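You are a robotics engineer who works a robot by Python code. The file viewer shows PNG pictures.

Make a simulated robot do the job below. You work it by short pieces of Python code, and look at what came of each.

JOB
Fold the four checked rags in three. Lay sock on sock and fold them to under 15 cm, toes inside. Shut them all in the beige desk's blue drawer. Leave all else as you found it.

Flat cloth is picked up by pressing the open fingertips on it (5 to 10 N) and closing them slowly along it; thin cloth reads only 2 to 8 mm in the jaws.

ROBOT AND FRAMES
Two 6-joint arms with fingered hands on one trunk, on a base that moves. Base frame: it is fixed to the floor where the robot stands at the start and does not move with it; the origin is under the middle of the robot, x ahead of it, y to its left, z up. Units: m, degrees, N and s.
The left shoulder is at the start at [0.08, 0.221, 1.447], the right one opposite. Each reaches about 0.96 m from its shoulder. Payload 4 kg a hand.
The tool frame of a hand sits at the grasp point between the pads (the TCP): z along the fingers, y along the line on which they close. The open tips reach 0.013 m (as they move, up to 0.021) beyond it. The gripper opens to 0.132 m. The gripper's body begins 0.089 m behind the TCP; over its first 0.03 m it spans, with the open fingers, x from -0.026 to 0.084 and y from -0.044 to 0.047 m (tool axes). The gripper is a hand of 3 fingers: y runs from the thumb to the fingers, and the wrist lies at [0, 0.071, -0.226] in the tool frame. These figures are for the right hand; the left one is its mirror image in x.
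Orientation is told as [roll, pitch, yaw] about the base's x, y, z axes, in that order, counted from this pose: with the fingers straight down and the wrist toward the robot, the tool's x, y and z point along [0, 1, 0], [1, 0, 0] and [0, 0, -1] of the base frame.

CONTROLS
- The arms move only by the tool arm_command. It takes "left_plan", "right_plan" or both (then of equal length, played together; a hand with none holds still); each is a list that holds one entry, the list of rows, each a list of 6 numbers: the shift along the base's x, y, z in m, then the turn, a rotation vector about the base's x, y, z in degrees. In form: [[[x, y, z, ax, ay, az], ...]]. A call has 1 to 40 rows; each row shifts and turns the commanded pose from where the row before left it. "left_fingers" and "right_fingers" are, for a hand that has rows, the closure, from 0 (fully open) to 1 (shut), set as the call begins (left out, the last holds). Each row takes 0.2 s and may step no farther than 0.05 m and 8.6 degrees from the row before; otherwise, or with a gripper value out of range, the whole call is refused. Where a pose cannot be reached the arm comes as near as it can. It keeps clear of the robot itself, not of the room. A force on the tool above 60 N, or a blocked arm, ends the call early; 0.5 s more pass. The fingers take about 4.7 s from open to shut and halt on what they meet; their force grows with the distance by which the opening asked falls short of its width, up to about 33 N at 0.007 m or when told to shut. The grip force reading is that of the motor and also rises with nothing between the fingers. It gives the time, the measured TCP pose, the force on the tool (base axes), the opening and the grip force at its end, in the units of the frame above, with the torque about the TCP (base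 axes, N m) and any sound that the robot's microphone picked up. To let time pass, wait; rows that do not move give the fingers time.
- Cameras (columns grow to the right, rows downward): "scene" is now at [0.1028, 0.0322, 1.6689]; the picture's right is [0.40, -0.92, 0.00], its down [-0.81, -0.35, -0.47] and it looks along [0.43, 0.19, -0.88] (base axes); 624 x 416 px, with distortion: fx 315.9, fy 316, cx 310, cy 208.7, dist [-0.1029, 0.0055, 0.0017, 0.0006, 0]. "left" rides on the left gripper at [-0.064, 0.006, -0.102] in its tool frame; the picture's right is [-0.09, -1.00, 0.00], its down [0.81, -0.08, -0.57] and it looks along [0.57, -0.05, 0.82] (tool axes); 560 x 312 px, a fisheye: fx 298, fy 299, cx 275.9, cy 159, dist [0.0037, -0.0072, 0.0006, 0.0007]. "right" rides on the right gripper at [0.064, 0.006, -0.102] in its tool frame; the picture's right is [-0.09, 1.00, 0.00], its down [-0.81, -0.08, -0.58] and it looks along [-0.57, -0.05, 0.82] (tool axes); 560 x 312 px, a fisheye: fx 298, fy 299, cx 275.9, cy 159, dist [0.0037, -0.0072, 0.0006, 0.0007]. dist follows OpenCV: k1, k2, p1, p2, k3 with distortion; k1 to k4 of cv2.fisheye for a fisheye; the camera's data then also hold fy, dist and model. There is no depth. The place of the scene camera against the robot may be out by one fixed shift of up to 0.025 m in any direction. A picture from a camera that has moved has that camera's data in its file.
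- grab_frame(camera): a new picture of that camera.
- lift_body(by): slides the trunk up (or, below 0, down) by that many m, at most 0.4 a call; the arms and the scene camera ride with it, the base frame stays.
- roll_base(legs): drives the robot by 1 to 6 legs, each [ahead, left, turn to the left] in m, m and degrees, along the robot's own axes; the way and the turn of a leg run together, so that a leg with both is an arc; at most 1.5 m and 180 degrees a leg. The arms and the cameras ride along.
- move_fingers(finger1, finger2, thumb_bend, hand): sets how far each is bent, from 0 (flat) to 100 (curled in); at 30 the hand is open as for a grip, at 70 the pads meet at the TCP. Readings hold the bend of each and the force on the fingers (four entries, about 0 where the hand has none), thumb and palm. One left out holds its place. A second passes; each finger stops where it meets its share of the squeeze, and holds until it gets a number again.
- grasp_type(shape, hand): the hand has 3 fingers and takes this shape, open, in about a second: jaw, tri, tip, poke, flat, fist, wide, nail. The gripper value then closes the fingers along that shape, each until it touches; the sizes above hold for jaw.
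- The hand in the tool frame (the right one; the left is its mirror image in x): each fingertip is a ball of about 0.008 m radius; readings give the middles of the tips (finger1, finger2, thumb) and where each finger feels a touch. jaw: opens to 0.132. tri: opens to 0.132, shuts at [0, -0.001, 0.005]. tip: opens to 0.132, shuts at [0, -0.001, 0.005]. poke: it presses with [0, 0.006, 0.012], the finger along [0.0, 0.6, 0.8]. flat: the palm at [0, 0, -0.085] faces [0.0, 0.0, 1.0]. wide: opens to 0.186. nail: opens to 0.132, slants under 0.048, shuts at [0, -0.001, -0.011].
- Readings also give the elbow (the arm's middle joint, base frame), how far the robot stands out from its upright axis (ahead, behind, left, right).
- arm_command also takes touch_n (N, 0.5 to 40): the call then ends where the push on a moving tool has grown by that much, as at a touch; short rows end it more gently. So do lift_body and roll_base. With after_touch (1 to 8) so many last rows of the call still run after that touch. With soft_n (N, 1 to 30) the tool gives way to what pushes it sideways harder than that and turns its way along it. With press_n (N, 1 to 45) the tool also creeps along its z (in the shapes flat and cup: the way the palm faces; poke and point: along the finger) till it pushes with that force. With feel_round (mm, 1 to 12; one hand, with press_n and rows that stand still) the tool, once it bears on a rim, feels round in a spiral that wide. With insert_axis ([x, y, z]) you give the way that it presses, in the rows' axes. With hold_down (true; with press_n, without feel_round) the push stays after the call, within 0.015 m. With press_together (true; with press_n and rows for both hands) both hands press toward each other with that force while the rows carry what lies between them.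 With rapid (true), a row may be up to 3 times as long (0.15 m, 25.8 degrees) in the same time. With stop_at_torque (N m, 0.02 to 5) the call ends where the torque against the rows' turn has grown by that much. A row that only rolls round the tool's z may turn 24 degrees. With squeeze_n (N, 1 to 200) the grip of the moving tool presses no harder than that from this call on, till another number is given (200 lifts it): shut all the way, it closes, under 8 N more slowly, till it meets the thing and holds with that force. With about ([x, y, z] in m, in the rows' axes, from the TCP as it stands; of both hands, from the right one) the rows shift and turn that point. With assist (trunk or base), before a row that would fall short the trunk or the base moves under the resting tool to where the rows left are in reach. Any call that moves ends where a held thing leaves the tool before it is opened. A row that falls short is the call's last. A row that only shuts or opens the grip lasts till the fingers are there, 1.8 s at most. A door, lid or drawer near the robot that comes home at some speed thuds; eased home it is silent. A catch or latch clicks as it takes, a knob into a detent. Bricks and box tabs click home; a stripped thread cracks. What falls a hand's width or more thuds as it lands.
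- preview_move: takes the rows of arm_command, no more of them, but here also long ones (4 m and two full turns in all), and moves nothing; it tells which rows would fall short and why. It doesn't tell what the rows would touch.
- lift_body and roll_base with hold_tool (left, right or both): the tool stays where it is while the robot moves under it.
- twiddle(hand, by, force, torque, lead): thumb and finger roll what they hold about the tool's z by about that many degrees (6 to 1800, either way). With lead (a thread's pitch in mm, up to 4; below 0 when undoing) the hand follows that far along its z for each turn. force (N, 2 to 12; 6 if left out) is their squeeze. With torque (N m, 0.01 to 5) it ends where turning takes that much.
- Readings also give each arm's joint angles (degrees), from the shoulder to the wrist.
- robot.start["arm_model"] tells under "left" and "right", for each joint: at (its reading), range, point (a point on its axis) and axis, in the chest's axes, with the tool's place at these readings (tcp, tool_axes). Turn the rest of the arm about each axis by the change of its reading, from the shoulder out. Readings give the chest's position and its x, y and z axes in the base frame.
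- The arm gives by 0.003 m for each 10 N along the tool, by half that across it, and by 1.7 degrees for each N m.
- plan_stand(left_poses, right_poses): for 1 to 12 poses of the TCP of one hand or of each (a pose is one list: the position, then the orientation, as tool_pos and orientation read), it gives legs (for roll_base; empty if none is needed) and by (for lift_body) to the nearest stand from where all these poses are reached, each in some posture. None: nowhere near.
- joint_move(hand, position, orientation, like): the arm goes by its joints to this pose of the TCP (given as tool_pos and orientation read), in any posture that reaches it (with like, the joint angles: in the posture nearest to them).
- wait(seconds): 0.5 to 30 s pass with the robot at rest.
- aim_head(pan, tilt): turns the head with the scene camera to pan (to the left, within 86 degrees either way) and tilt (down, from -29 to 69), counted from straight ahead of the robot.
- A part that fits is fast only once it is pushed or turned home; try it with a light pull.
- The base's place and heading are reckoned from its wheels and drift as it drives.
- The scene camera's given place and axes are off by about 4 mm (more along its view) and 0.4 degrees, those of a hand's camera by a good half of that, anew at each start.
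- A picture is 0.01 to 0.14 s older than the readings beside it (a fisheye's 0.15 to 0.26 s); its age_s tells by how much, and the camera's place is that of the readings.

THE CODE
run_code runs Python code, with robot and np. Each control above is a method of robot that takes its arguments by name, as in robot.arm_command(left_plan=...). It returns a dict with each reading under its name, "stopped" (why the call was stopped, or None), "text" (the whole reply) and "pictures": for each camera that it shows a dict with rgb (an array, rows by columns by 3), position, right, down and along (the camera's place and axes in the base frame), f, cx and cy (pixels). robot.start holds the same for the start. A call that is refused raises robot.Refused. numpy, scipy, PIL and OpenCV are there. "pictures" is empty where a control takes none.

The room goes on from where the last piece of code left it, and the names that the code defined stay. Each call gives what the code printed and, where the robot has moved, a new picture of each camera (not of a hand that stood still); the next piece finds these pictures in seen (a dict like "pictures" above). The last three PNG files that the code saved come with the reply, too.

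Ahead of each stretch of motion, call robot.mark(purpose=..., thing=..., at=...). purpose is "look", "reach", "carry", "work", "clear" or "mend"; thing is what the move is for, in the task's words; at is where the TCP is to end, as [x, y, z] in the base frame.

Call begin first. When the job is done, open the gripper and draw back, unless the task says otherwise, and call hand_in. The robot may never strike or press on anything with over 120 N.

Request:
begin()

```text
The code runs in /workdir/runs/start0.
clock: 0.0
left_tool_pos: [0.2365, 0.3413, 0.7563]
left_orientation: [0.0, -0.2, 0.0]
left_wrist_force: [0.0, 0.0, 0.0]
left_moment: [0.0, 0.0, 0.0]
left_grip_width: 0.1319
left_finger_force: 0.1
left_shape: jaw
left_bend: [30.0, 30.0, 30.0]
left_finger forces: [0.0, 0.1, 0.0, 0.1, 0.0, 0.0]
left_fingertips: [[-0.012, 0.0743, 0.0054], [0.0116, 0.074, 0.0055], [0.0001, -0.0744, 0.0044]]
left_joint angles: [28.0, -17.4, 0.0, 97.6, -19.4, -115.2, -30.8]
left_elbow: [0.013, 0.185, 1.078]
right_tool_pos: [0.3365, 0.0457, 0.778]
right_orientation: [0.0, 0.0, 0.0]
right_wrist_force: [0.0, 0.0, 0.0]
right_moment: [0.0, 0.0, 0.0]
right_grip_width: 0.1319
right_finger_force: 0.0
right_shape: jaw
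right_bend: [30.0, 30.0, 30.0]
right_finger forces: [0.1, 0.0, 0.1, 0.0, 0.0, 0.0]
right_fingertips: [[0.0125, 0.0741, 0.0048], [-0.0114, 0.0744, 0.0047], [-0.0002, -0.0749, 0.0042]]
right_joint angles: [-39.2, 7.3, 0.0, 76.3, 26.4, -114.1, 43.5]
right_elbow: [0.146, -0.167, 1.08]
trunk travel left (down, up): [-0.7, 0.14]
robot x, y, heading: [-0.0012, -0.0003, 0.0]
stands out: [0.48, 0.29, 0.4, 0.32]
chest position: [0.0018, 0.001, 1.4472]
chest axes: [[1.0, 0.0, -0.0012], [0.0, 1.0, -0.0007], [0.0012, 0.0007, 1.0]]
head pan, tilt: [23.7, 61.6]
at 0 s; pictures: scene, right, left
```

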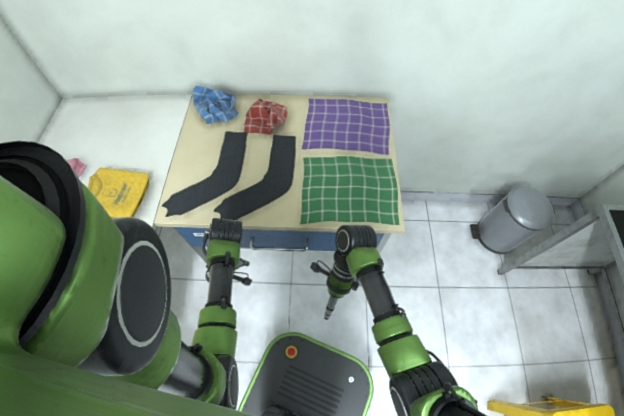

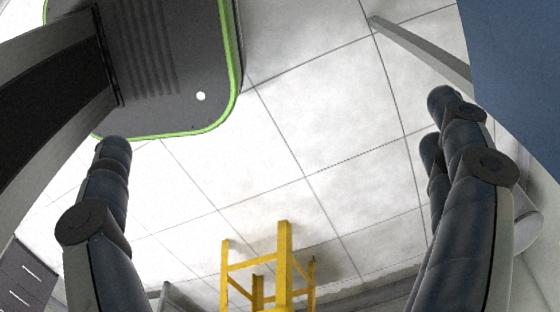

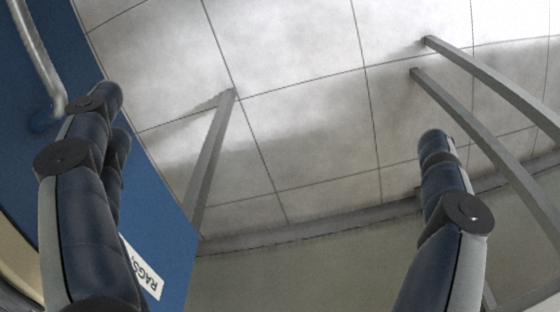

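```python
import pprint
s=robot.start
for k,v in s.items():
    if k not in('pictures','text'):
        print(k, v)
for c,p in s['pictures'].items():
    print(c,{k:(v if k!='rgb' else v.shape) for k,v in p.items()})
from PIL import Image
im=Image.fromarray(s['pictures']['scene']['rgb'])
im.crop((140,60,440,280)).resize((1500,1100),Image.LANCZOS).save('a.png')
print([m for m in dir(robot) if not m.startswith('_')])
```

```text
stopped None
clock 0.0
left_tool_pos [0.2365, 0.3413, 0.7563]
left_orientation [0.0, -0.2, 0.0]
left_wrist_force [0.0, 0.0, 0.0]
left_moment [0.0, 0.0, 0.0]
left_grip_width 0.1319
left_finger_force 0.1
left_shape jaw
left_bend [30.0, 30.0, 30.0]
left_finger forces [0.0, 0.1, 0.0, 0.1, 0.0, 0.0]
left_fingertips [[-0.012, 0.0743, 0.0054], [0.0116, 0.074, 0.0055], [0.0001, -0.0744, 0.0044]]
left_joint angles [28.0, -17.4, 0.0, 97.6, -19.4, -115.2, -30.8]
left_elbow [0.013, 0.185, 1.078]
right_tool_pos [0.3365, 0.0457, 0.778]
right_orientation [0.0, 0.0, 0.0]
right_wrist_force [0.0, 0.0, 0.0]
right_moment [0.0, 0.0, 0.0]
right_grip_width 0.1319
right_finger_force 0.0
right_shape jaw
right_bend [30.0, 30.0, 30.0]
right_finger forces [0.1, 0.0, 0.1, 0.0, 0.0, 0.0]
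right_fingertips [[0.0125, 0.0741, 0.0048], [-0.0114, 0.0744, 0.0047], [-0.0002, -0.0749, 0.0042]]
right_joint angles [-39.2, 7.3, 0.0, 76.3, 26.4, -114.1, 43.5]
right_elbow [0.146, -0.167, 1.08]
trunk travel left (down, up) [-0.7, 0.14]
robot x, y, heading [-0.0012, -0.0003, 0.0]
stands out [0.48, 0.29, 0.4, 0.32]
chest position [0.0018, 0.001, 1.4472]
chest axes [[1.0, 0.0, -0.0012], [0.0, 1.0, -0.0007], [0.0012, 0.0007, 1.0]]
head pan, tilt [23.7, 61.6]
arm_model {'left': {'at': [28.01, -17.35, 0.0, 97.63, -19.41, -115.19, -30.81], 'range': [[-107.0, 107.0], [-66.0, 124.0], [0.0, 0.0], [2.0, 147.0], [-164.0, 164.0], [-115.0, 115.0], [-172.0, 172.0]], 'point': [[0.0781, 0.2198, 0.104], [0.0782, 0.2198, 0.0004], [0.0488, 0.2041, -0.107], [0.0119, 0.1846, -0.369], [0.1016, 0.2323, -0.4247], [0.304, 0.3399, -0.4637], [0.2593, 0.34, -0.5176]], 'axis': [[-0.0012, -0.0007, 1.0], [0.4697, -0.8828, 0.0], [0.0, 0.0, 0.0], [0.4697, -0.8828, 0.0], [-0.8704, -0.463, 0.1676], [0.3938, -0.8588, -0.3276], [0.638, -0.0012, 0.7701]], 'slides': [False, False, False, False, False, False, False], 'tcp': [0.2347, 0.3402, -0.6897], 'tool_axes': [[0.0007, 1.0, 0.0011], [1.0, -0.0007, 0.0063], [0.0063, 0.0011, -1.0]]}, 'right': {'at': [-39.2, 7.27, 0.0, 76.34, 26.41, -114.14, 43.47], 'range': [[-107.0, 107.0], [-66.0, 124.0], [0.0, 0.0], [2.0, 147.0], [-164.0, 164.0], [-115.0, 115.0], [-172.0, 172.0]], 'point': [[0.0781, -0.2219, 0.1037], [0.0782, -0.2218, 0.0001], [0.0894, -0.2128, -0.1115], [0.1446, -0.1678, -0.367], [0.2257, -0.1017, -0.4167], [0.4048, 0.0444, -0.4423], [0.36, 0.0444, -0.4961]], 'axis': [[0.0012, 0.0007, -1.0], [0.632, -0.775, 0.0002], [0.0, 0.0, 0.0], [0.632, -0.775, 0.0002], [0.7703, 0.6281, -0.1101], [0.5282, -0.7251, -0.4419], [-0.6411, 0.0007, -0.7674]], 'slides': [False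, False, False, False, False, False, False], 'tcp': [0.3346, 0.0446, -0.6681], 'tool_axes': [[-0.0003, 1.0, 0.0011], [1.0, 0.0003, 0.0022], [0.0022, 0.0011, -1.0]]}}
scene {'position': array([0.1028, 0.0322, 1.6689]), 'right': array([ 4.015e-01, -9.158e-01,  1.000e-04]), 'down': array([-0.806 , -0.3534, -0.4748]), 'along': array([ 0.4349,  0.1905, -0.8801]), 'f': 315.9, 'cx': 310.0, 'cy': 208.7, 'fy': 316.0, 'dist': array([-0.1029,  0.0055,  0.0017,  0.0006,  0.    ]), 'model': 'radial', 'age_s': 0.013, 'rgb': (416, 624, 3)}
right {'position': array([0.3425, 0.1098, 0.88  ]), 'right': array([ 0.9956, -0.0934,  0.0016]), 'down': array([-0.0774, -0.8145,  0.5749]), 'along': array([-0.0524, -0.5726, -0.8182]), 'f': 298.0, 'cx': 275.9, 'cy': 159.0, 'fy': 299.0, 'dist': array([ 0.0037, -0.0072,  0.0006,  0.0007]), 'model': 'fisheye', 'age_s': 0.199, 'rgb': (312, 560, 3)}
left {'position': array([0.242 , 0.2783, 0.8595]), 'right': array([-0.9958, -0.0911, -0.0056]), 'down': array([-0.0778,  0.8148,  0.5745]), 'along': array([-0.0478,  0.5725, -0.8185]), 'f': 298.0, 'cx': 275.9, 'cy': 159.0, 'fy': 299.0, 'dist': array([ 0.0037, -0.0072,  0.0006,  0.0007]), 'model': 'fisheye', 'age_s': 0.167, 'rgb': (312, 560, 3)}
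['Refused', 'start']
at 0 s; pictures: a.png
```

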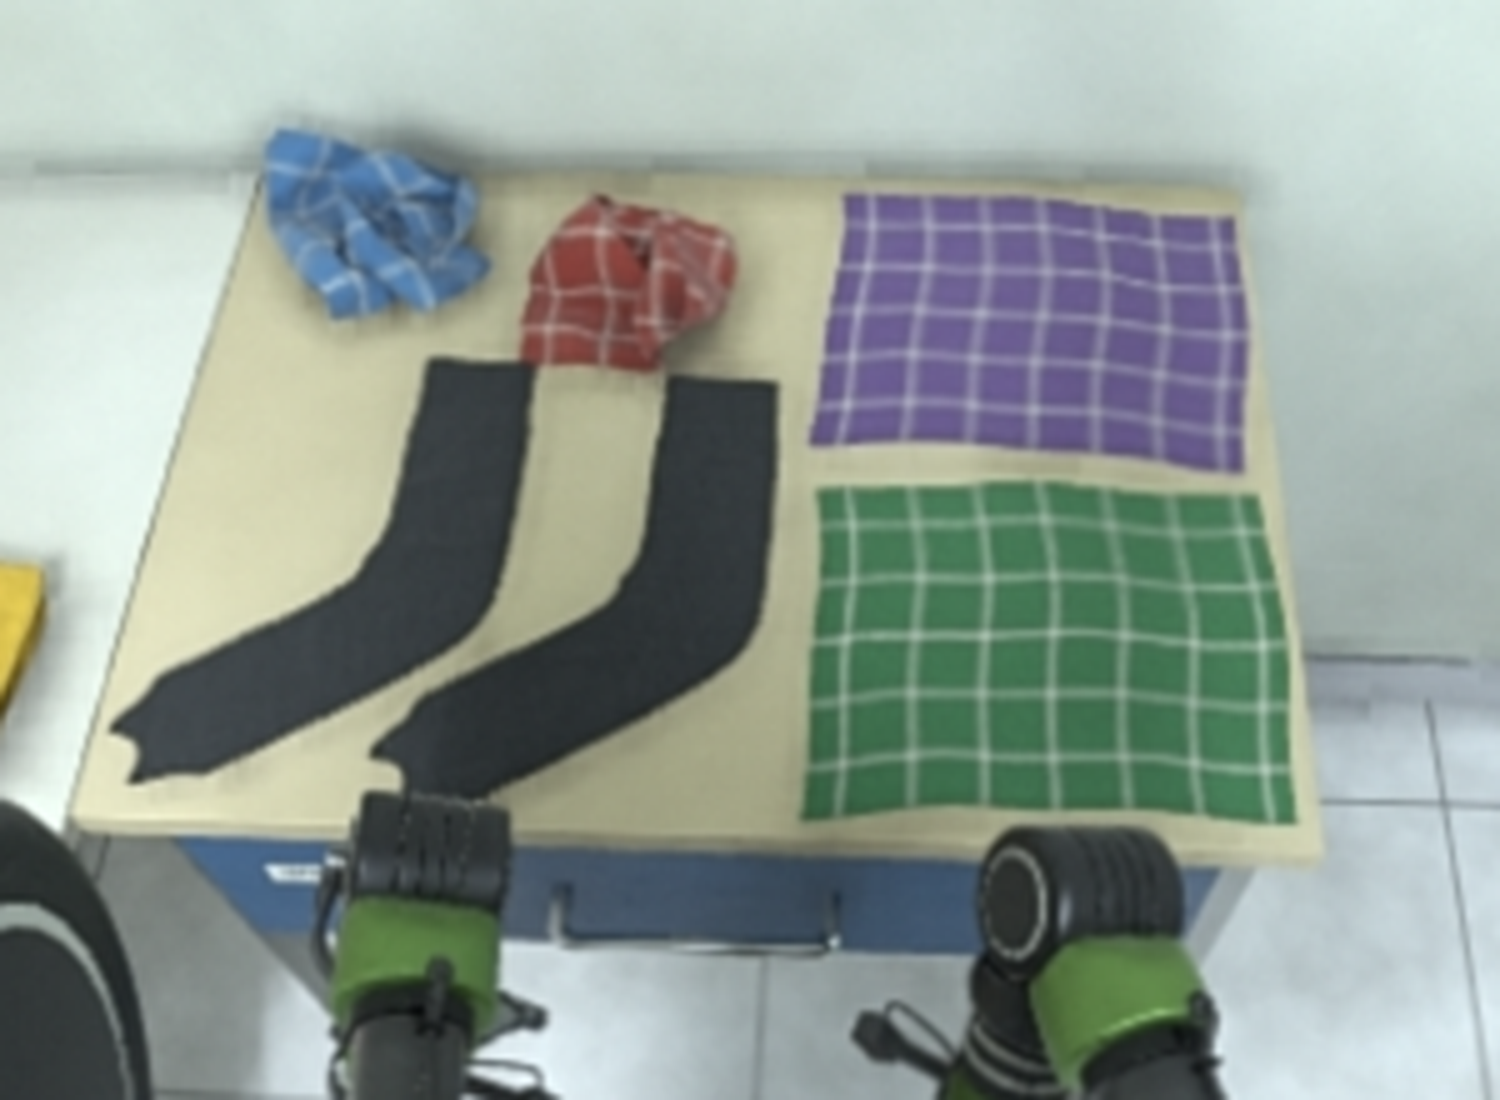

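```python
import cv2
from PIL import Image, ImageDraw
from scipy.spatial.transform import Rotation as Rot
np.set_printoptions(precision=4,suppress=True,linewidth=160)
def K(p): return np.array([[p['f'],0,p['cx']],[0,p['fy'],p['cy']],[0,0,1.]])
def RC(p): return np.array([p['right'],p['down'],p['along']]).T
def ray(p,uv):
    uv=np.array(uv,float).reshape(-1,1,2)
    if p['model']=='fisheye':
        n=cv2.fisheye.undistortPoints(uv,K(p),np.array(p['dist'],float))
    else:
        n=cv2.undistortPointsIter(uv,K(p),np.array(p['dist'],float),None,None,(cv2.TERM_CRITERIA_COUNT|cv2.TERM_CRITERIA_EPS,100,1e-9))
    n=n.reshape(-1,2)
    d=np.c_[n,np.ones(len(n))]@RC(p).T
    return d/np.linalg.norm(d,axis=1)[:,None]
def onz(p,uv,z):
    d=ray(p,uv); o=np.array(p['position'])
    t=(z-o[2])/d[:,2]
    return o+d*t[:,None]
def proj(p,P):
    P=np.array(P,float).reshape(-1,3)
    c=(P-np.array(p['position']))@RC(p)
    if p['model']=='fisheye':
        r=np.hypot(c[:,0],c[:,1]); th=np.arctan2(r,c[:,2]); k=p['dist']
        td=th*(1+k[0]*th**2+k[1]*th**4+k[2]*th**6+k[3]*th**8)
        s=td/np.maximum(r,1e-9)
        return np.c_[p['f']*c[:,0]*s+p['cx'],p['fy']*c[:,1]*s+p['cy']]
    x=c[:,0]/c[:,2]; y=c[:,1]/c[:,2]; k1,k2,p1,p2,k3=p['dist']
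    r2=x*x+y*y; g=1+k1*r2+k2*r2**2+k3*r2**3
    xd=x*g+2*p1*x*y+p2*(r2+2*x*x); yd=y*g+p1*(r2+2*y*y)+2*p2*x*y
    out=np.c_[p['f']*xd+p['cx'],p['fy']*yd+p['cy']]
    out[(c[:,2]<=0)|(r2>3)]=-1e4
    return out
def tri(obs):
    A=np.zeros((3,3));b=np.zeros(3);L=[]
    for p,uv in obs:
        d=ray(p,uv)[0];o=np.array(p['position']);M=np.eye(3)-np.outer(d,d);A+=M;b+=M@o;L.append((M,o))
    X=np.linalg.solve(A,b)
    return X,[round(float(np.linalg.norm(M@(X-o))),4) for M,o in L]
def crop(p,box,sc,name):
    im=Image.fromarray(p['rgb']).crop(box); im=im.resize((int(im.width*sc),int(im.height*sc)),Image.BICUBIC)
    d=ImageDraw.Draw(im)
    for x in range((box[0]//20+1)*20,box[2],20):
        d.line([((x-box[0]+.5)*sc,0),((x-box[0]+.5)*sc,8)],fill=(255,0,0)); d.text(((x-box[0]+.5)*sc+2,8),str(x),fill=(255,0,0))
    for y in range((box[1]//20+1)*20,box[3],20):
        d.line([(0,(y-box[1]+.5)*sc),(8,(y-box[1]+.5)*sc)],fill=(255,0,0)); d.text((10,(y-box[1]+.5)*sc-4),str(y),fill=(255,0,0))
    im.save(name)
P0=robot.start['pictures']
r=robot.grab_frame(camera='scene'); print(r.keys()); print(r['text'])
crop(P0['left'],(0,0,560,312),2.5,'l.png')
crop(P0['right'],(0,0,560,312),2.5,'r.png')
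crop(P0['scene'],(0,0,624,416),2.5,'s.png')
```

```text
dict_keys(['stopped', 'text', 'taken', 'pictures'])
taken
at 0 s; pictures: l.png, r.png, s.png
```

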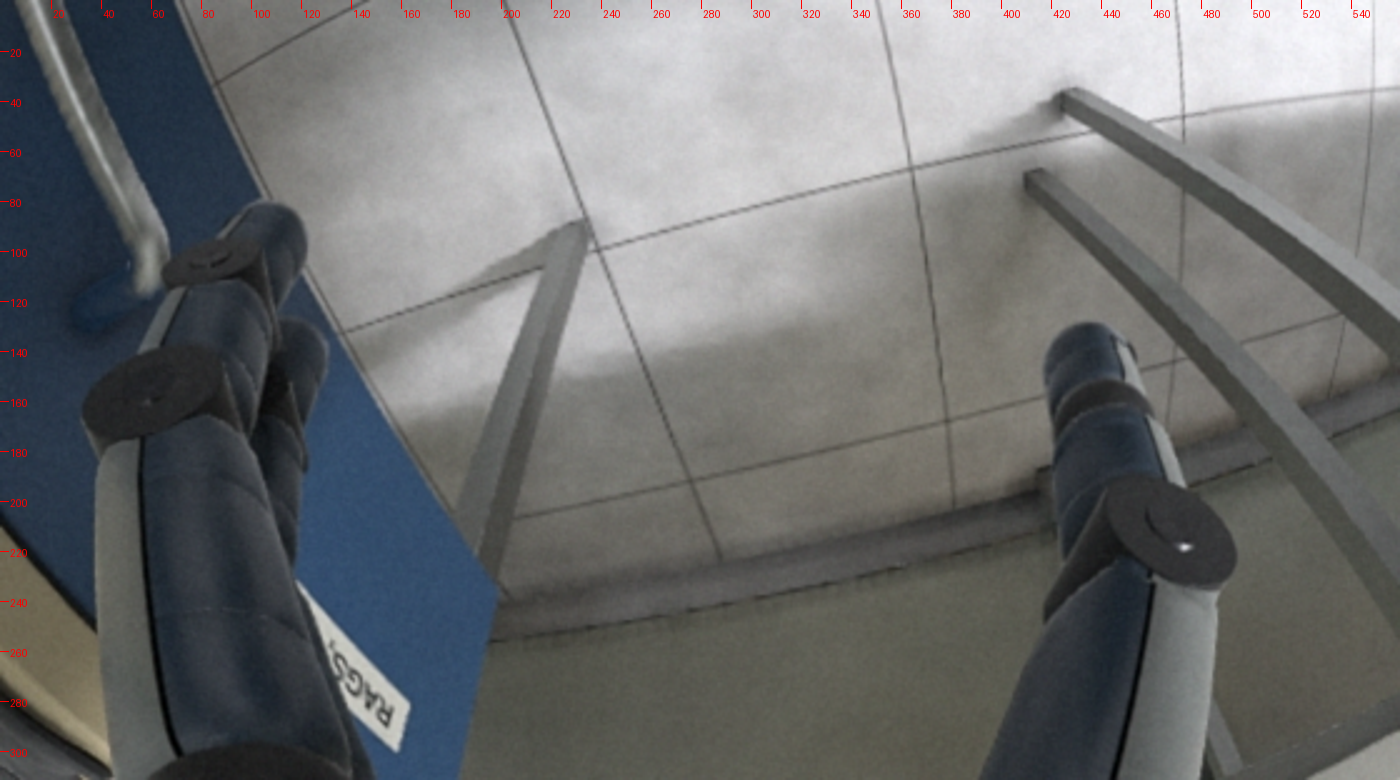

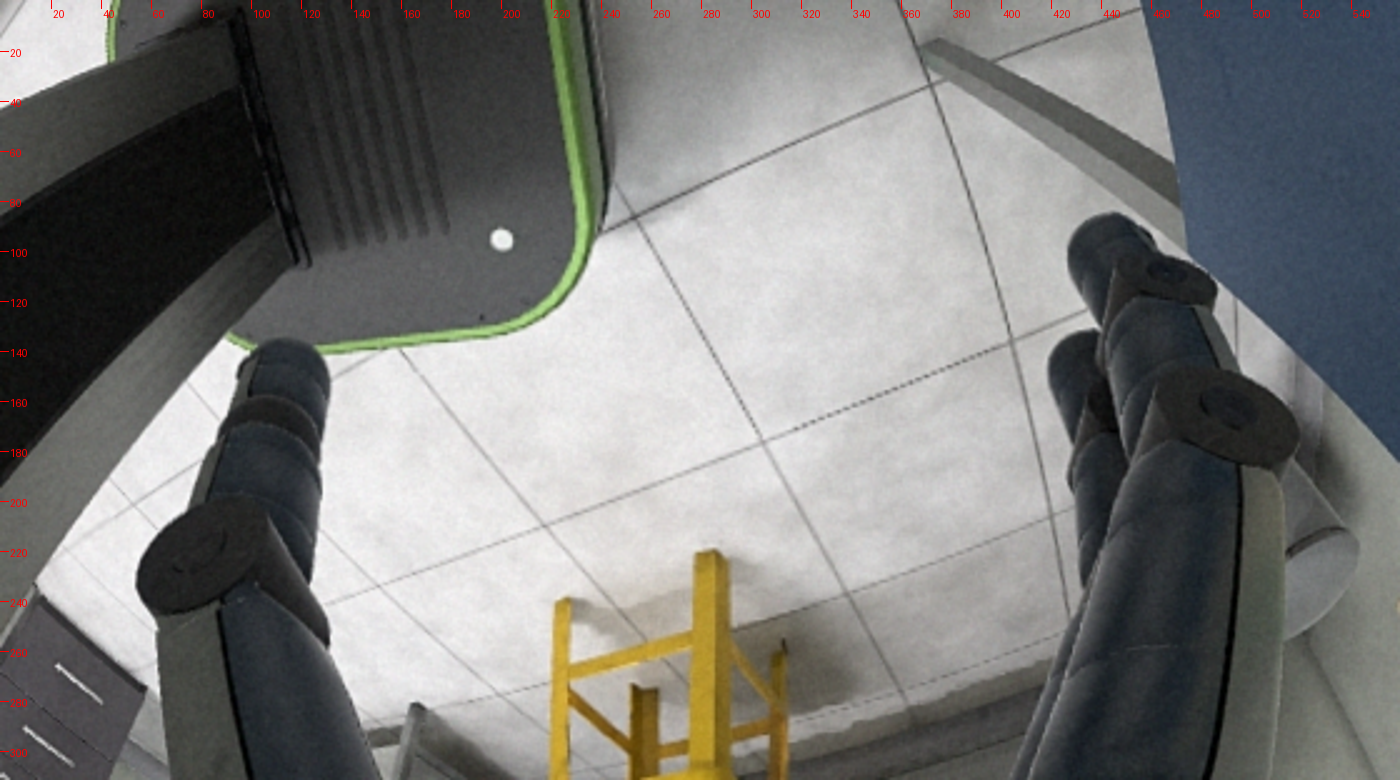

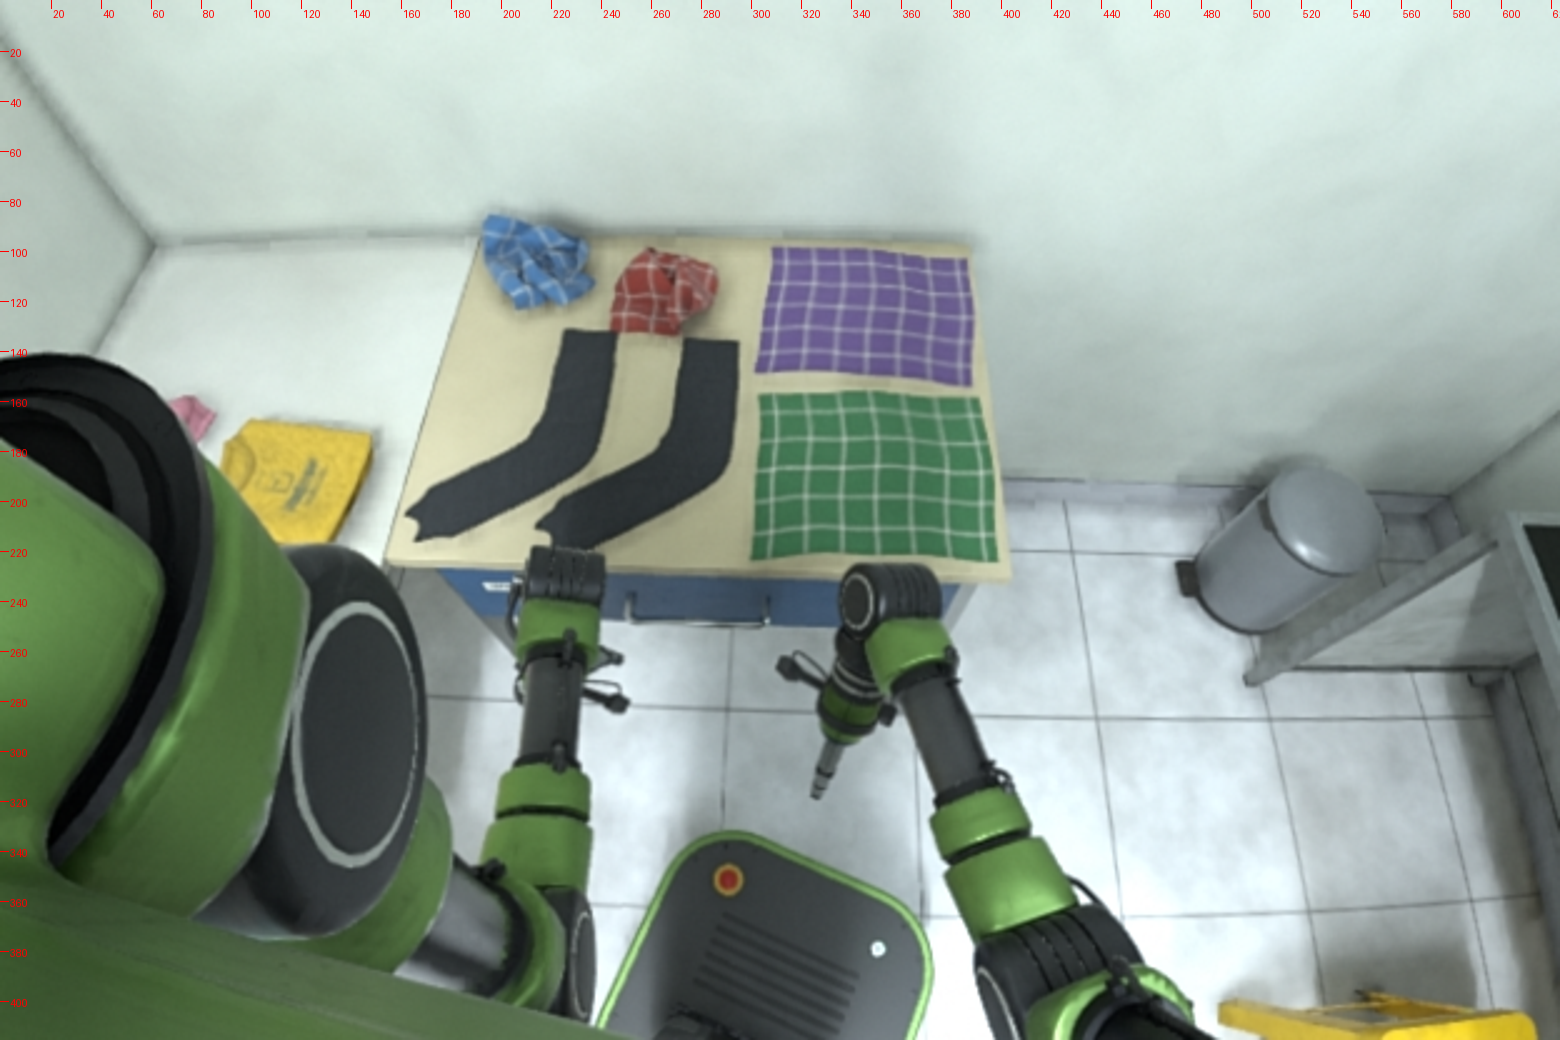

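```python
S=P0['scene'];L=P0['left'];R=P0['right']
print('handle mount',tri([(S,(252,238)),(L,(58,114))]))
print('handle corner',tri([(S,(252.5,247.5)),(L,(60,95))]))
print('label top-left',tri([(S,(192.5,232)),(L,(159,299))]))
print('label bot-left',tri([(S,(195,235.5)),(L,(163,280))]))
print('legs',onz(L,[(228,89)],0),onz(R,[(370,20)],0), onz(L,[(427,38),(413,70)],0))
for z in (0.72,0.76,0.8,0.84):
    c=onz(S,[(154,223),(404,229),(388,97),(191,94)],z)
    print(z,c,[np.linalg.norm(c[i]-c[(i+1)%4]) for i in range(4)], np.degrees(np.arctan2(*(c[0]-c[1])[[1,0]]))-90)
print('wall/floor',onz(S,[(420,200),(480,202)],0), 'tile', onz(S,[(291,283),(365,285),(439,286),(507,286)],0))
crop(S,(150,200,410,280),6,'a.png')
```

```text
handle mount (array([0.4082, 0.3776, 0.6833]), [0.0028, 0.0028])
handle corner (array([0.3682, 0.3458, 0.72  ]), [0.0041, 0.0041])
label top-left (array([0.335 , 0.5579, 0.7245]), [0.0022, 0.0022])
label bot-left (array([0.334 , 0.5545, 0.7028]), [0.0033, 0.0033])
legs [[0.3637 0.6304 0.    ]] [[ 0.6103 -0.0333  0.    ]] [[-0.2303  0.3831  0.    ]
 [-0.2099  0.4957  0.    ]]
0.72 [[ 0.3069  0.7045  0.72  ]
 [ 0.6272 -0.0796  0.72  ]
 [ 1.2107  0.1492  0.72  ]
 [ 0.8883  0.9506  0.72  ]] [np.float64(0.8470015176761403), np.float64(0.6267936230990132), np.float64(0.8637845052653688), np.float64(0.63139786450285)] 22.220971154881553
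0.76 [[ 0.2983  0.6762  0.76  ]
 [ 0.6051 -0.0749  0.76  ]
 [ 1.164   0.1443  0.76  ]
 [ 0.8552  0.9119  0.76  ]] [np.float64(0.8112969537526018), np.float64(0.6003717188688935), np.float64(0.8273724700555313), np.float64(0.6047818727438512)] 22.220971154881553
0.8 [[ 0.2897  0.6478  0.8   ]
 [ 0.583  -0.0702  0.8   ]
 [ 1.1173  0.1394  0.8   ]
 [ 0.8221  0.8732  0.8   ]] [np.float64(0.7755923898290633), np.float64(0.5739498146387739), np.float64(0.7909604348456939), np.float64(0.5781658809848523)] 22.220971154881568
0.84 [[ 0.2811  0.6195  0.84  ]
 [ 0.5609 -0.0655  0.84  ]
 [ 1.0706  0.1344  0.84  ]
 [ 0.789   0.8345  0.84  ]] [np.float64(0.7398878259055252), np.float64(0.5475279104086543), np.float64(0.7545483996358565), np.float64(0.5515498892258537)] 22.220971154881568
wall/floor [[ 1.2563 -0.2035  0.    ]
 [ 1.4    -0.5625  0.    ]] tile [[ 0.4731  0.3053  0.    ]
 [ 0.6212 -0.062   0.    ]
 [ 0.7732 -0.4363  0.    ]
 [ 0.9216 -0.8001  0.    ]]
at 0 s; pictures: a.png
```

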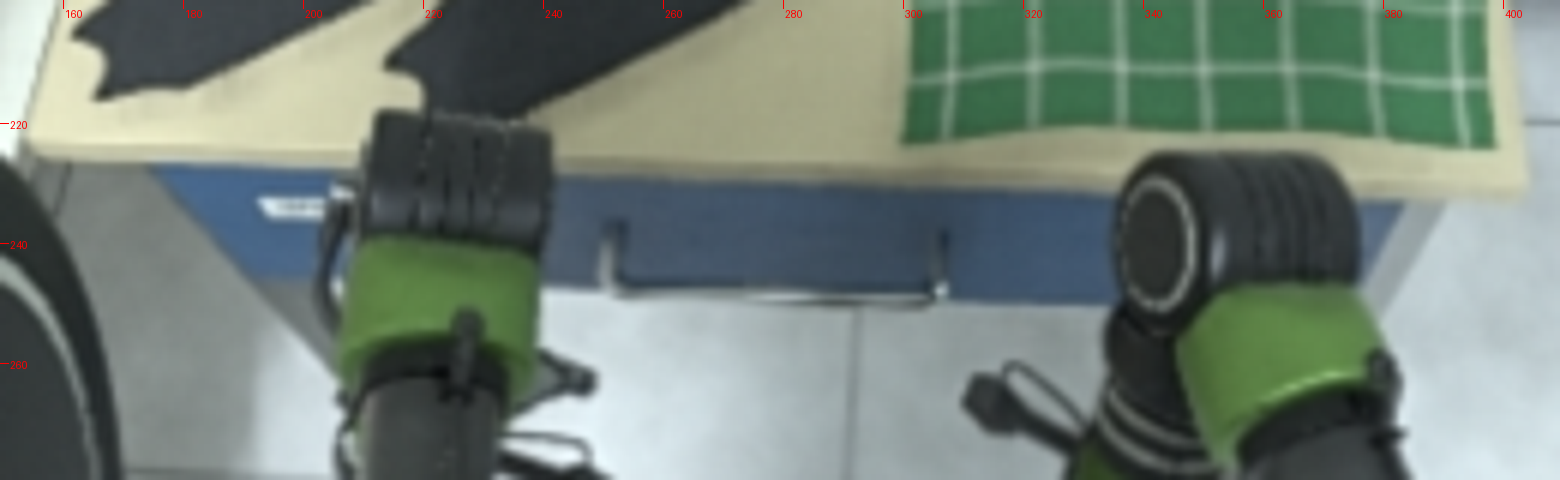

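```python
import time, os
print(os.cpu_count())
TH=np.radians(22.1)
U=np.array([np.cos(TH),np.sin(TH),0]);V=np.array([-np.sin(TH),np.cos(TH),0]);Z=np.array([0,0,1.])
def W(u,v,z): return u*U+v*V+z*Z
def D(P): 
    P=np.array(P,float); return np.stack([P@U,P@V,P@Z],-1)
ZT=0.78
def ortho(p,ur,vr,z=None,ppm=1500,name='o.png',grid=0.05,marks=()):
    z=ZT if z is None else z
    h=int((ur[1]-ur[0])*ppm);w=int((vr[1]-vr[0])*ppm)
    uu,vv=np.meshgrid(ur[1]-np.arange(h)/ppm,vr[1]-np.arange(w)/ppm,indexing='ij')
    P=uu[...,None]*U+vv[...,None]*V+z*Z
    px=proj(p,P.reshape(-1,3)).reshape(h,w,2).astype(np.float32)
    a=cv2.remap(np.ascontiguousarray(p['rgb']),px[...,0],px[...,1],cv2.INTER_CUBIC)
    im=Image.fromarray(a);d=ImageDraw.Draw(im)
    if grid:
        us=np.arange(np.ceil(ur[0]/grid),ur[1]/grid)*grid; vs=np.arange(np.ceil(vr[0]/grid),vr[1]/grid)*grid
        for u in us:
            y=(ur[1]-u)*ppm; d.text((2,y-5),'%.2f'%u,fill=(255,0,0))
            for v in vs:
                x=(vr[1]-v)*ppm; d.line([(x-3,y),(x+3,y)],fill=(255,0,0)); d.line([(x,y-3),(x,y+3)],fill=(255,0,0))
        for v in vs: d.text(((vr[1]-v)*ppm-12,2),'%.2f'%v,fill=(255,0,0))
    for m in marks:
        x=(vr[1]-m[1])*ppm;y=(ur[1]-m[0])*ppm; d.ellipse([x-5,y-5,x+5,y+5],outline=(255,255,0),width=2)
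    if name: im.save(name)
    return a
def avg(cam,n=4):
    ps=[robot.grab_frame(camera=cam)['pictures'][cam] for i in range(n)]
    p=dict(ps[-1]); p['rgb']=np.mean([q['rgb'].astype(float) for q in ps],0).round().astype(np.uint8); return p
t=time.time();S=avg('scene');print(time.time()-t)
ortho(S,(0.42,1.2),(-0.38,0.62))
print(D(onz(S,[(154,223),(404,229),(388,97),(191,94)],ZT)))
print('column',tri([(R,(200,95)),(S,(351,379))]))
print(onz(R,[(95,5),(120,105),(235,60),(170,137)],0.25))
```

```text
2
1.535797119140625
[[ 0.5214  0.5028  0.78  ]
 [ 0.5231 -0.2907  0.78  ]
 [ 1.1102 -0.2977  0.78  ]
 [ 1.1128  0.5114  0.78  ]]
column (array([ 0.1524, -0.1239,  0.2773]), [0.0, 0.0])
[[-0.0656  0.1302  0.25  ]
 [-0.0739 -0.1287  0.25  ]
 [ 0.2382 -0.062   0.25  ]
 [ 0.0385 -0.2371  0.25  ]]
at 0 s; pictures: o.png
```

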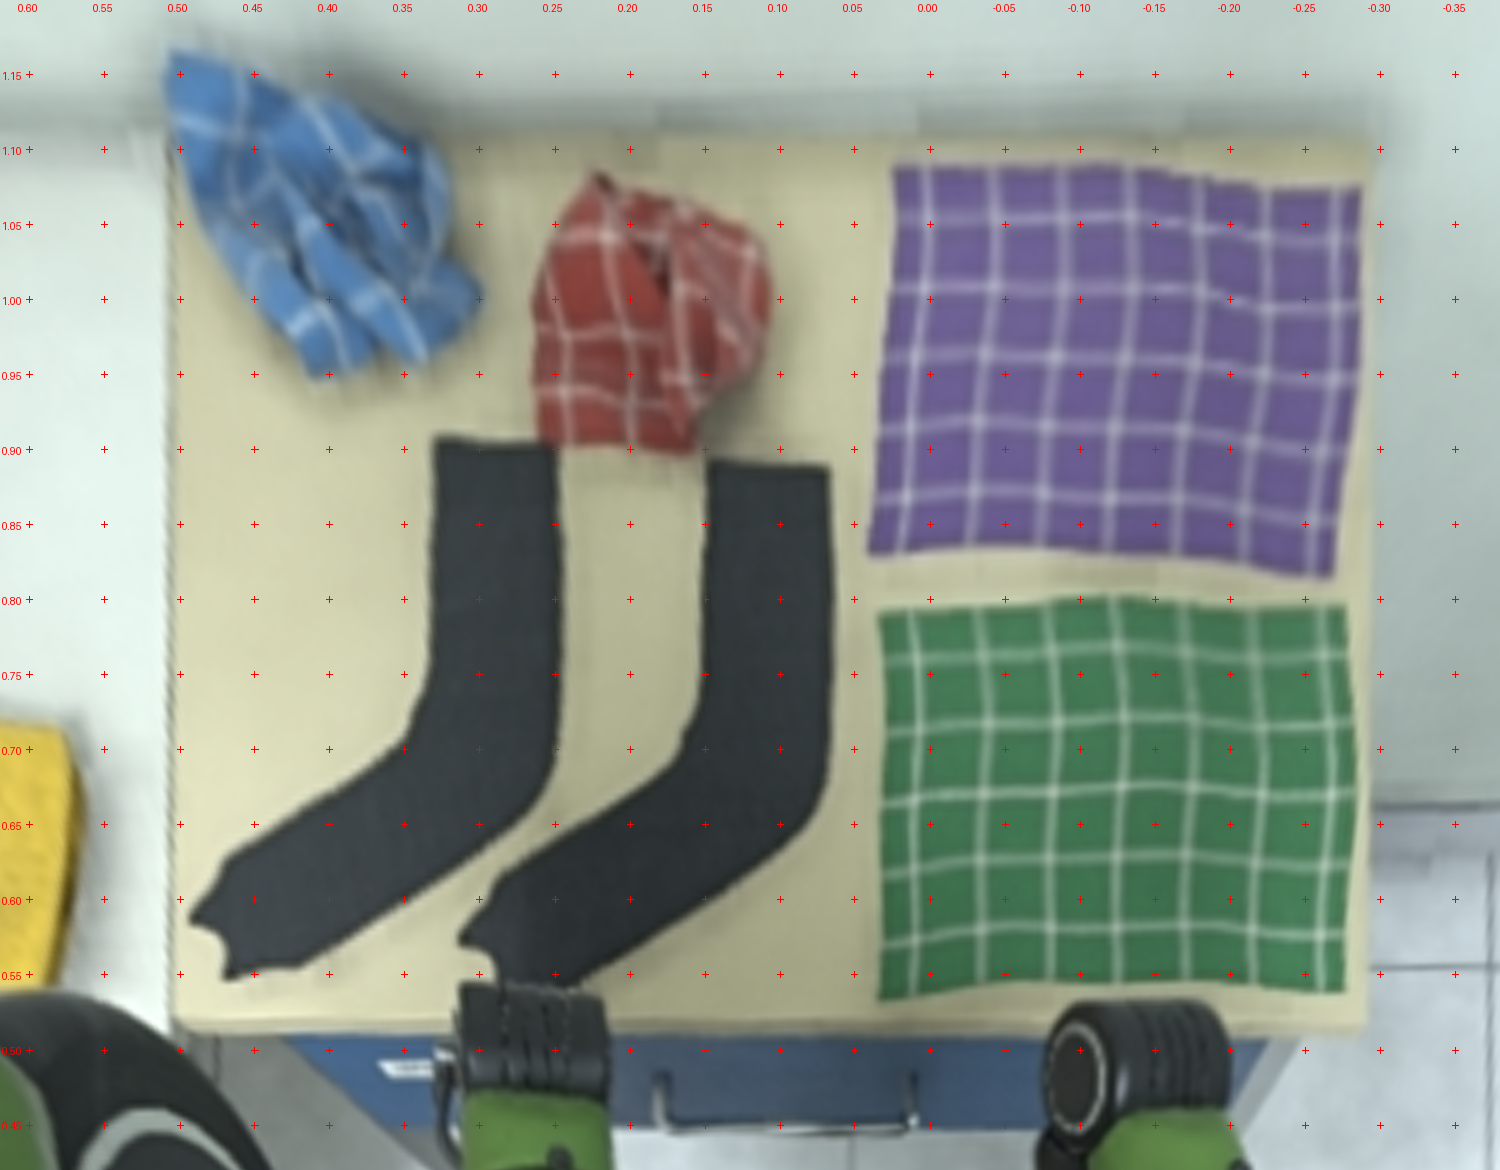

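```python
AM=robot.start['arm_model']
R0=np.array([[0,1,0],[1,0,0],[0,0,-1.]]).T
def rv(ax,deg): return Rot.from_rotvec(np.array(ax,float)/np.linalg.norm(ax)*np.radians(deg)).as_matrix()
def rpy2R(o): return Rot.from_euler('xyz',o,degrees=True).as_matrix()@R0
def R2rpy(Rm): return Rot.from_matrix(Rm@R0.T).as_euler('xyz',degrees=True)
JI=[0,1,3,4,5,6]
def _rod(a,t):
    Kx=np.array([[0,-a[2],a[1]],[a[2],0,-a[0]],[-a[1],a[0],0]]); return np.eye(3)+np.sin(t)*Kx+(1-np.cos(t))*Kx@Kx
MOD={}
for h in('left','right'):
    m=AM[h]; ax=np.array(m['axis'],float)[JI]; ax/=np.linalg.norm(ax,axis=1)[:,None]
    u_,s_,v_=np.linalg.svd(np.array(m['tool_axes']).T)
    MOD[h]=dict(at=np.array(m['at'])[JI],rng=np.array(m['range'])[JI],pt=np.array(m['point'])[JI],ax=ax,tcp=np.array(m['tcp']),R=u_@v_)
def fk(h,q):
    m=MOD[h];Rm=np.eye(3);t=np.zeros(3);pts=[];axs=[]
    for i in range(6):
        p=Rm@m['pt'][i]+t;a=Rm@m['ax'][i];pts.append(p);axs.append(a)
        Q=_rod(a,np.radians(q[i]-m['at'][i]));Rm=Q@Rm;t=Q@(t-p)+p
    return Rm@m['tcp']+t,Rm@m['R'],np.array(pts),np.array(axs)
def ik(h,p,Rm,q0,it=60):
    q=np.array(q0,float);rng=MOD[h]['rng']
    for k in range(it):
        P,Rc,pts,axs=fk(h,q)
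        e=np.r_[p-P,0.3*Rot.from_matrix(Rm@Rc.T).as_rotvec()]
        if np.linalg.norm(e)<2e-4: break
        J=np.r_[np.cross(axs,P-pts).T,0.3*axs.T]
        dq=np.degrees(J.T@np.linalg.solve(J@J.T+2e-4*np.eye(6),e))
        mx=np.abs(dq).max()
        if mx>20: dq*=20/mx
        q=np.clip(q+dq,rng[:,0],rng[:,1])
    return q,np.linalg.norm(e)
def iks(h,p,Rm):
    out=[];sg=1 if h=='left' else -1
    for q5 in(-120,-40,40,120):
        for q6 in(-70,70):
            for q7 in(-110,0,110):
                q,e=ik(h,p,Rm,[0,30,70,q5,q6,q7])
                if e<1e-3 and not any(np.abs(q-o).max()<3 for o in out): out.append(q)
    return out
for h in('left','right'):
    print(h,fk(h,np.zeros(6))[2],fk(h,np.zeros(6))[0], fk(h,np.zeros(6))[3])
for yaw in(0,45,90,135,180,-135,-90,-45):
    for x in (0.4,0.6,0.75):
        print(yaw,x,[q.round() for q in iks('right',np.array([x,-0.05,0.78-1.35]),rpy2R([0,0,yaw]))])
```

```text
left [[ 0.0781  0.2198  0.104 ]
 [ 0.0782  0.2198  0.0004]
 [ 0.1166  0.2201 -0.3746]
 [ 0.0788  0.2202 -0.4841]
 [ 0.0791  0.2202 -0.7166]
 [ 0.0791  0.2203 -0.7867]] [ 0.1701  0.2204 -0.9348] [[-0.0012 -0.0007  1.    ]
 [ 0.0001 -1.     -0.0006]
 [ 0.0001 -1.     -0.0006]
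 [-0.0011 -0.0006  1.    ]
 [ 0.0001 -1.     -0.0006]
 [-0.001  -0.0006  1.    ]]
right [[ 0.0781 -0.2219  0.1037]
 [ 0.0782 -0.2218  0.0001]
 [ 0.1166 -0.2216 -0.3749]
 [ 0.0788 -0.2215 -0.4844]
 [ 0.0791 -0.2213 -0.7169]
 [ 0.0792 -0.2214 -0.7869]] [ 0.1701 -0.2212 -0.9351] [[ 0.0012  0.0007 -1.    ]
 [-0.0001 -1.     -0.0007]
 [-0.0001 -1.     -0.0007]
 [ 0.001   0.0007 -1.    ]
 [-0.     -1.     -0.0008]
 [ 0.0011  0.0008 -1.    ]]
0 0.4 []
0 0.6 []
0 0.75 []
45 0.4 []
45 0.6 []
45 0.75 []
90 0.4 []
90 0.6 [array([ -25.,   33.,   55.,  -37., -104.,  -69.]), array([-25.,  33.,  55., 143., 104., 111.])]
90 0.75 []
135 0.4 [array([ -39.,   -5.,  106.,  -40.,  -95., -102.]), array([-39.,  -5., 106., 140.,  95.,  78.])]
135 0.6 [array([ -25.,   22.,   72.,  -38.,  -81., -108.]), array([-25.,  22.,  72., 142.,  81.,  72.])]
135 0.75 []
180 0.4 [array([ -34.,  -12.,  113.,  -23.,  -68., -143.]), array([-34., -12., 113., 157.,  68.,  37.])]
180 0.6 [array([ -21.,   16.,   82.,  -15.,  -60., -156.])]
180 0.75 [array([ -16.,   47.,   29.,  -17.,  -38., -154.]), array([-16.,  47.,  28., 163.,  38.,  25.])]
-135 0.4 [array([-24., -13., 114.,  15., -64., 157.])]
-135 0.6 [array([ -14.,   16.,   80., -158.,   63.,  -35.]), array([-14.,  16.,  81.,  21., -63., 146.])]
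-135 0.75 [array([ -11.,   55.,   14., -145.,   39.,  -55.]), array([-11.,  54.,  14.,  34., -39., 125.])]
-90 0.4 [array([-17.,  -7., 108.,  38., -88., 111.]), array([ -17.,   -7.,  108., -142.,   88.,  -69.])]
-90 0.6 [array([-11.,  24.,  69.,  39., -86., 101.]), array([ -11.,   24.,   69., -141.,   86.,  -79.])]
-90 0.75 []
-45 0.4 []
-45 0.6 [array([ -12.,   35.,   52.,   34., -108.,   61.]), array([ -12.,   35.,   52., -146.,  108., -119.])]
-45 0.75 []
at 0 s; pictures: none, as the robot has not moved
```

```python
def RD(yaw,tu=0,tv=0):
    # tool rotation in desk axes: yaw about z; then lean the wrist toward +u by tu and toward +v by tv
    return rv([1,0,0],-tv)@rv([0,1,0],tu)@rv([0,0,1],yaw)@R0
def segd(a,b,c,d):
    t=np.linspace(0,1,9)[:,None];P=a+(b-a)*t;v=d-c;s=np.clip(((P-c)@v)/max(v@v,1e-9),0,1)[:,None]
    return np.linalg.norm(P-(c+v*s),axis=1).min()
def caps(h,q):
    P,Rm,pts,axs=fk(h,q);sx=1 if h=='right' else -1
    T=lambda x,y,z:P+Rm@np.array([x*sx,y,z])
    return [(pts[1],pts[2],0.06),(pts[2],pts[3],0.06),(pts[3],pts[4],0.045),(pts[4]-axs[4]*0.02,pts[4]+axs[4]*0.02,0.048),(pts[4],T(0,0,-0.12),0.046),(T(0,0,-0.12),T(0,0,-0.02),0.035),(T(0.064,0.006,-0.102),T(0,0,-0.14),0.022)]
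def armgap(ql,qr):
    A=caps('left',ql);B=caps('right',qr)
    return min(segd(a,b,c,d)-r-s for a,b,r in A for c,d,s in B)
def tochest(stand,p,Rm):
    u,v,hd,zc=stand;Q=rv([0,0,1],hd)
    return Q.T@(np.array(p)-[u,v,zc]),Q.T@Rm
def margin(h,q):
    r=MOD[h]['rng'];return min((q-r[:,0]).min(),(r[:,1]-q).min())
SEED={'left':[10,20,75,-35,-85,-100],'right':[-10,20,75,35,-85,100]}
def evalstand(stand,poses,verbose=False):
    mm=999;gg=9;ez=9;q=dict(SEED)
    for pl,Rl,pr,Rr in poses:
        for h,p,Rm in(('left',pl,Rl),('right',pr,Rr)):
            q[h],e=ik(h,*tochest(stand,p,Rm),q[h],it=25)
            if e>1e-3: return -1,0,0
            mm=min(mm,margin(h,q[h]));ez=min(ez,fk(h,q[h])[2][2][2]+stand[3])
        g=armgap(q['left'],q['right']);gg=min(gg,g)
        if verbose: print(q['left'].round(),q['right'].round(),round(g,3))
    return round(mm,1),round(gg,3),round(ez,3)
def foldposes(ul,ur,tul=0,tur=0,lean=25):
    out=[]
    for v,z,tv in((0.01,.79,0),(-0.08,.88,-lean/2),(-0.17,.80,-lean),(-0.255,.79,0),(-0.17,.88,lean/2),(-0.075,.80,lean)):
        out.append(([ul,v,z],RD(90,tul,tv),[ur,v,z],RD(-90,tur,tv)))
    return out
res=[]
for name,poses in(('green Lfar',foldposes(.76,.58)),('purple Lfar',foldposes(1.04,.865,-15,0))):
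    print(name)
    for st_ in[(.1,-.12,0),(.2,-.12,0),(.1,0.03,-15),(.2,0.03,-15),(.3,0.06,-15),(.38,0.08,-15),(.2,0.08,-25),(.3,0.08,-25),(.42,.1,-25)]:
        print(st_,[(zc,)+tuple(map(float,evalstand(st_+(zc,),poses))) for zc in(1.25,1.35,1.45)])
```

```text
green Lfar
(0.1, -0.12, 0) [(1.25, -1.0, 0.0, 0.0), (1.35, -1.0, 0.0, 0.0), (1.45, -1.0, 0.0, 0.0)]
(0.2, -0.12, 0) [(1.25, -1.0, 0.0, 0.0), (1.35, -1.0, 0.0, 0.0), (1.45, -1.0, 0.0, 0.0)]
(0.1, 0.03, -15) [(1.25, -1.0, 0.0, 0.0), (1.35, -1.0, 0.0, 0.0), (1.45, -1.0, 0.0, 0.0)]
(0.2, 0.03, -15) [(1.25, -1.0, 0.0, 0.0), (1.35, -1.0, 0.0, 0.0), (1.45, -1.0, 0.0, 0.0)]
(0.3, 0.06, -15) [(1.25, -1.0, 0.0, 0.0), (1.35, -1.0, 0.0, 0.0), (1.45, -1.0, 0.0, 0.0)]
(0.38, 0.08, -15) [(1.25, -1.0, 0.0, 0.0), (1.35, -1.0, 0.0, 0.0), (1.45, -1.0, 0.0, 0.0)]
(0.2, 0.08, -25) [(1.25, -1.0, 0.0, 0.0), (1.35, -1.0, 0.0, 0.0), (1.45, -1.0, 0.0, 0.0)]
(0.3, 0.08, -25) [(1.25, -1.0, 0.0, 0.0), (1.35, -1.0, 0.0, 0.0), (1.45, -1.0, 0.0, 0.0)]
(0.42, 0.1, -25) [(1.25, -1.0, 0.0, 0.0), (1.35, -1.0, 0.0, 0.0), (1.45, -1.0, 0.0, 0.0)]
purple Lfar
(0.1, -0.12, 0) [(1.25, -1.0, 0.0, 0.0), (1.35, -1.0, 0.0, 0.0), (1.45, -1.0, 0.0, 0.0)]
(0.2, -0.12, 0) [(1.25, -1.0, 0.0, 0.0), (1.35, -1.0, 0.0, 0.0), (1.45, -1.0, 0.0, 0.0)]
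(0.1, 0.03, -15) [(1.25, -1.0, 0.0, 0.0), (1.35, -1.0, 0.0, 0.0), (1.45, -1.0, 0.0, 0.0)]
(0.2, 0.03, -15) [(1.25, -1.0, 0.0, 0.0), (1.35, -1.0, 0.0, 0.0), (1.45, -1.0, 0.0, 0.0)]
(0.3, 0.06, -15) [(1.25, -1.0, 0.0, 0.0), (1.35, -1.0, 0.0, 0.0), (1.45, -1.0, 0.0, 0.0)]
(0.38, 0.08, -15) [(1.25, -1.0, 0.0, 0.0), (1.35, -1.0, 0.0, 0.0), (1.45, -1.0, 0.0, 0.0)]
(0.2, 0.08, -25) [(1.25, -1.0, 0.0, 0.0), (1.35, -1.0, 0.0, 0.0), (1.45, -1.0, 0.0, 0.0)]
(0.3, 0.08, -25) [(1.25, -1.0, 0.0, 0.0), (1.35, -1.0, 0.0, 0.0), (1.45, -1.0, 0.0, 0.0)]
(0.42, 0.1, -25) [(1.25, -1.0, 0.0, 0.0), (1.35, -1.0, 0.0, 0.0), (1.45, -1.0, 0.0, 0.0)]
at 0 s; pictures: none, as the robot has not moved
```

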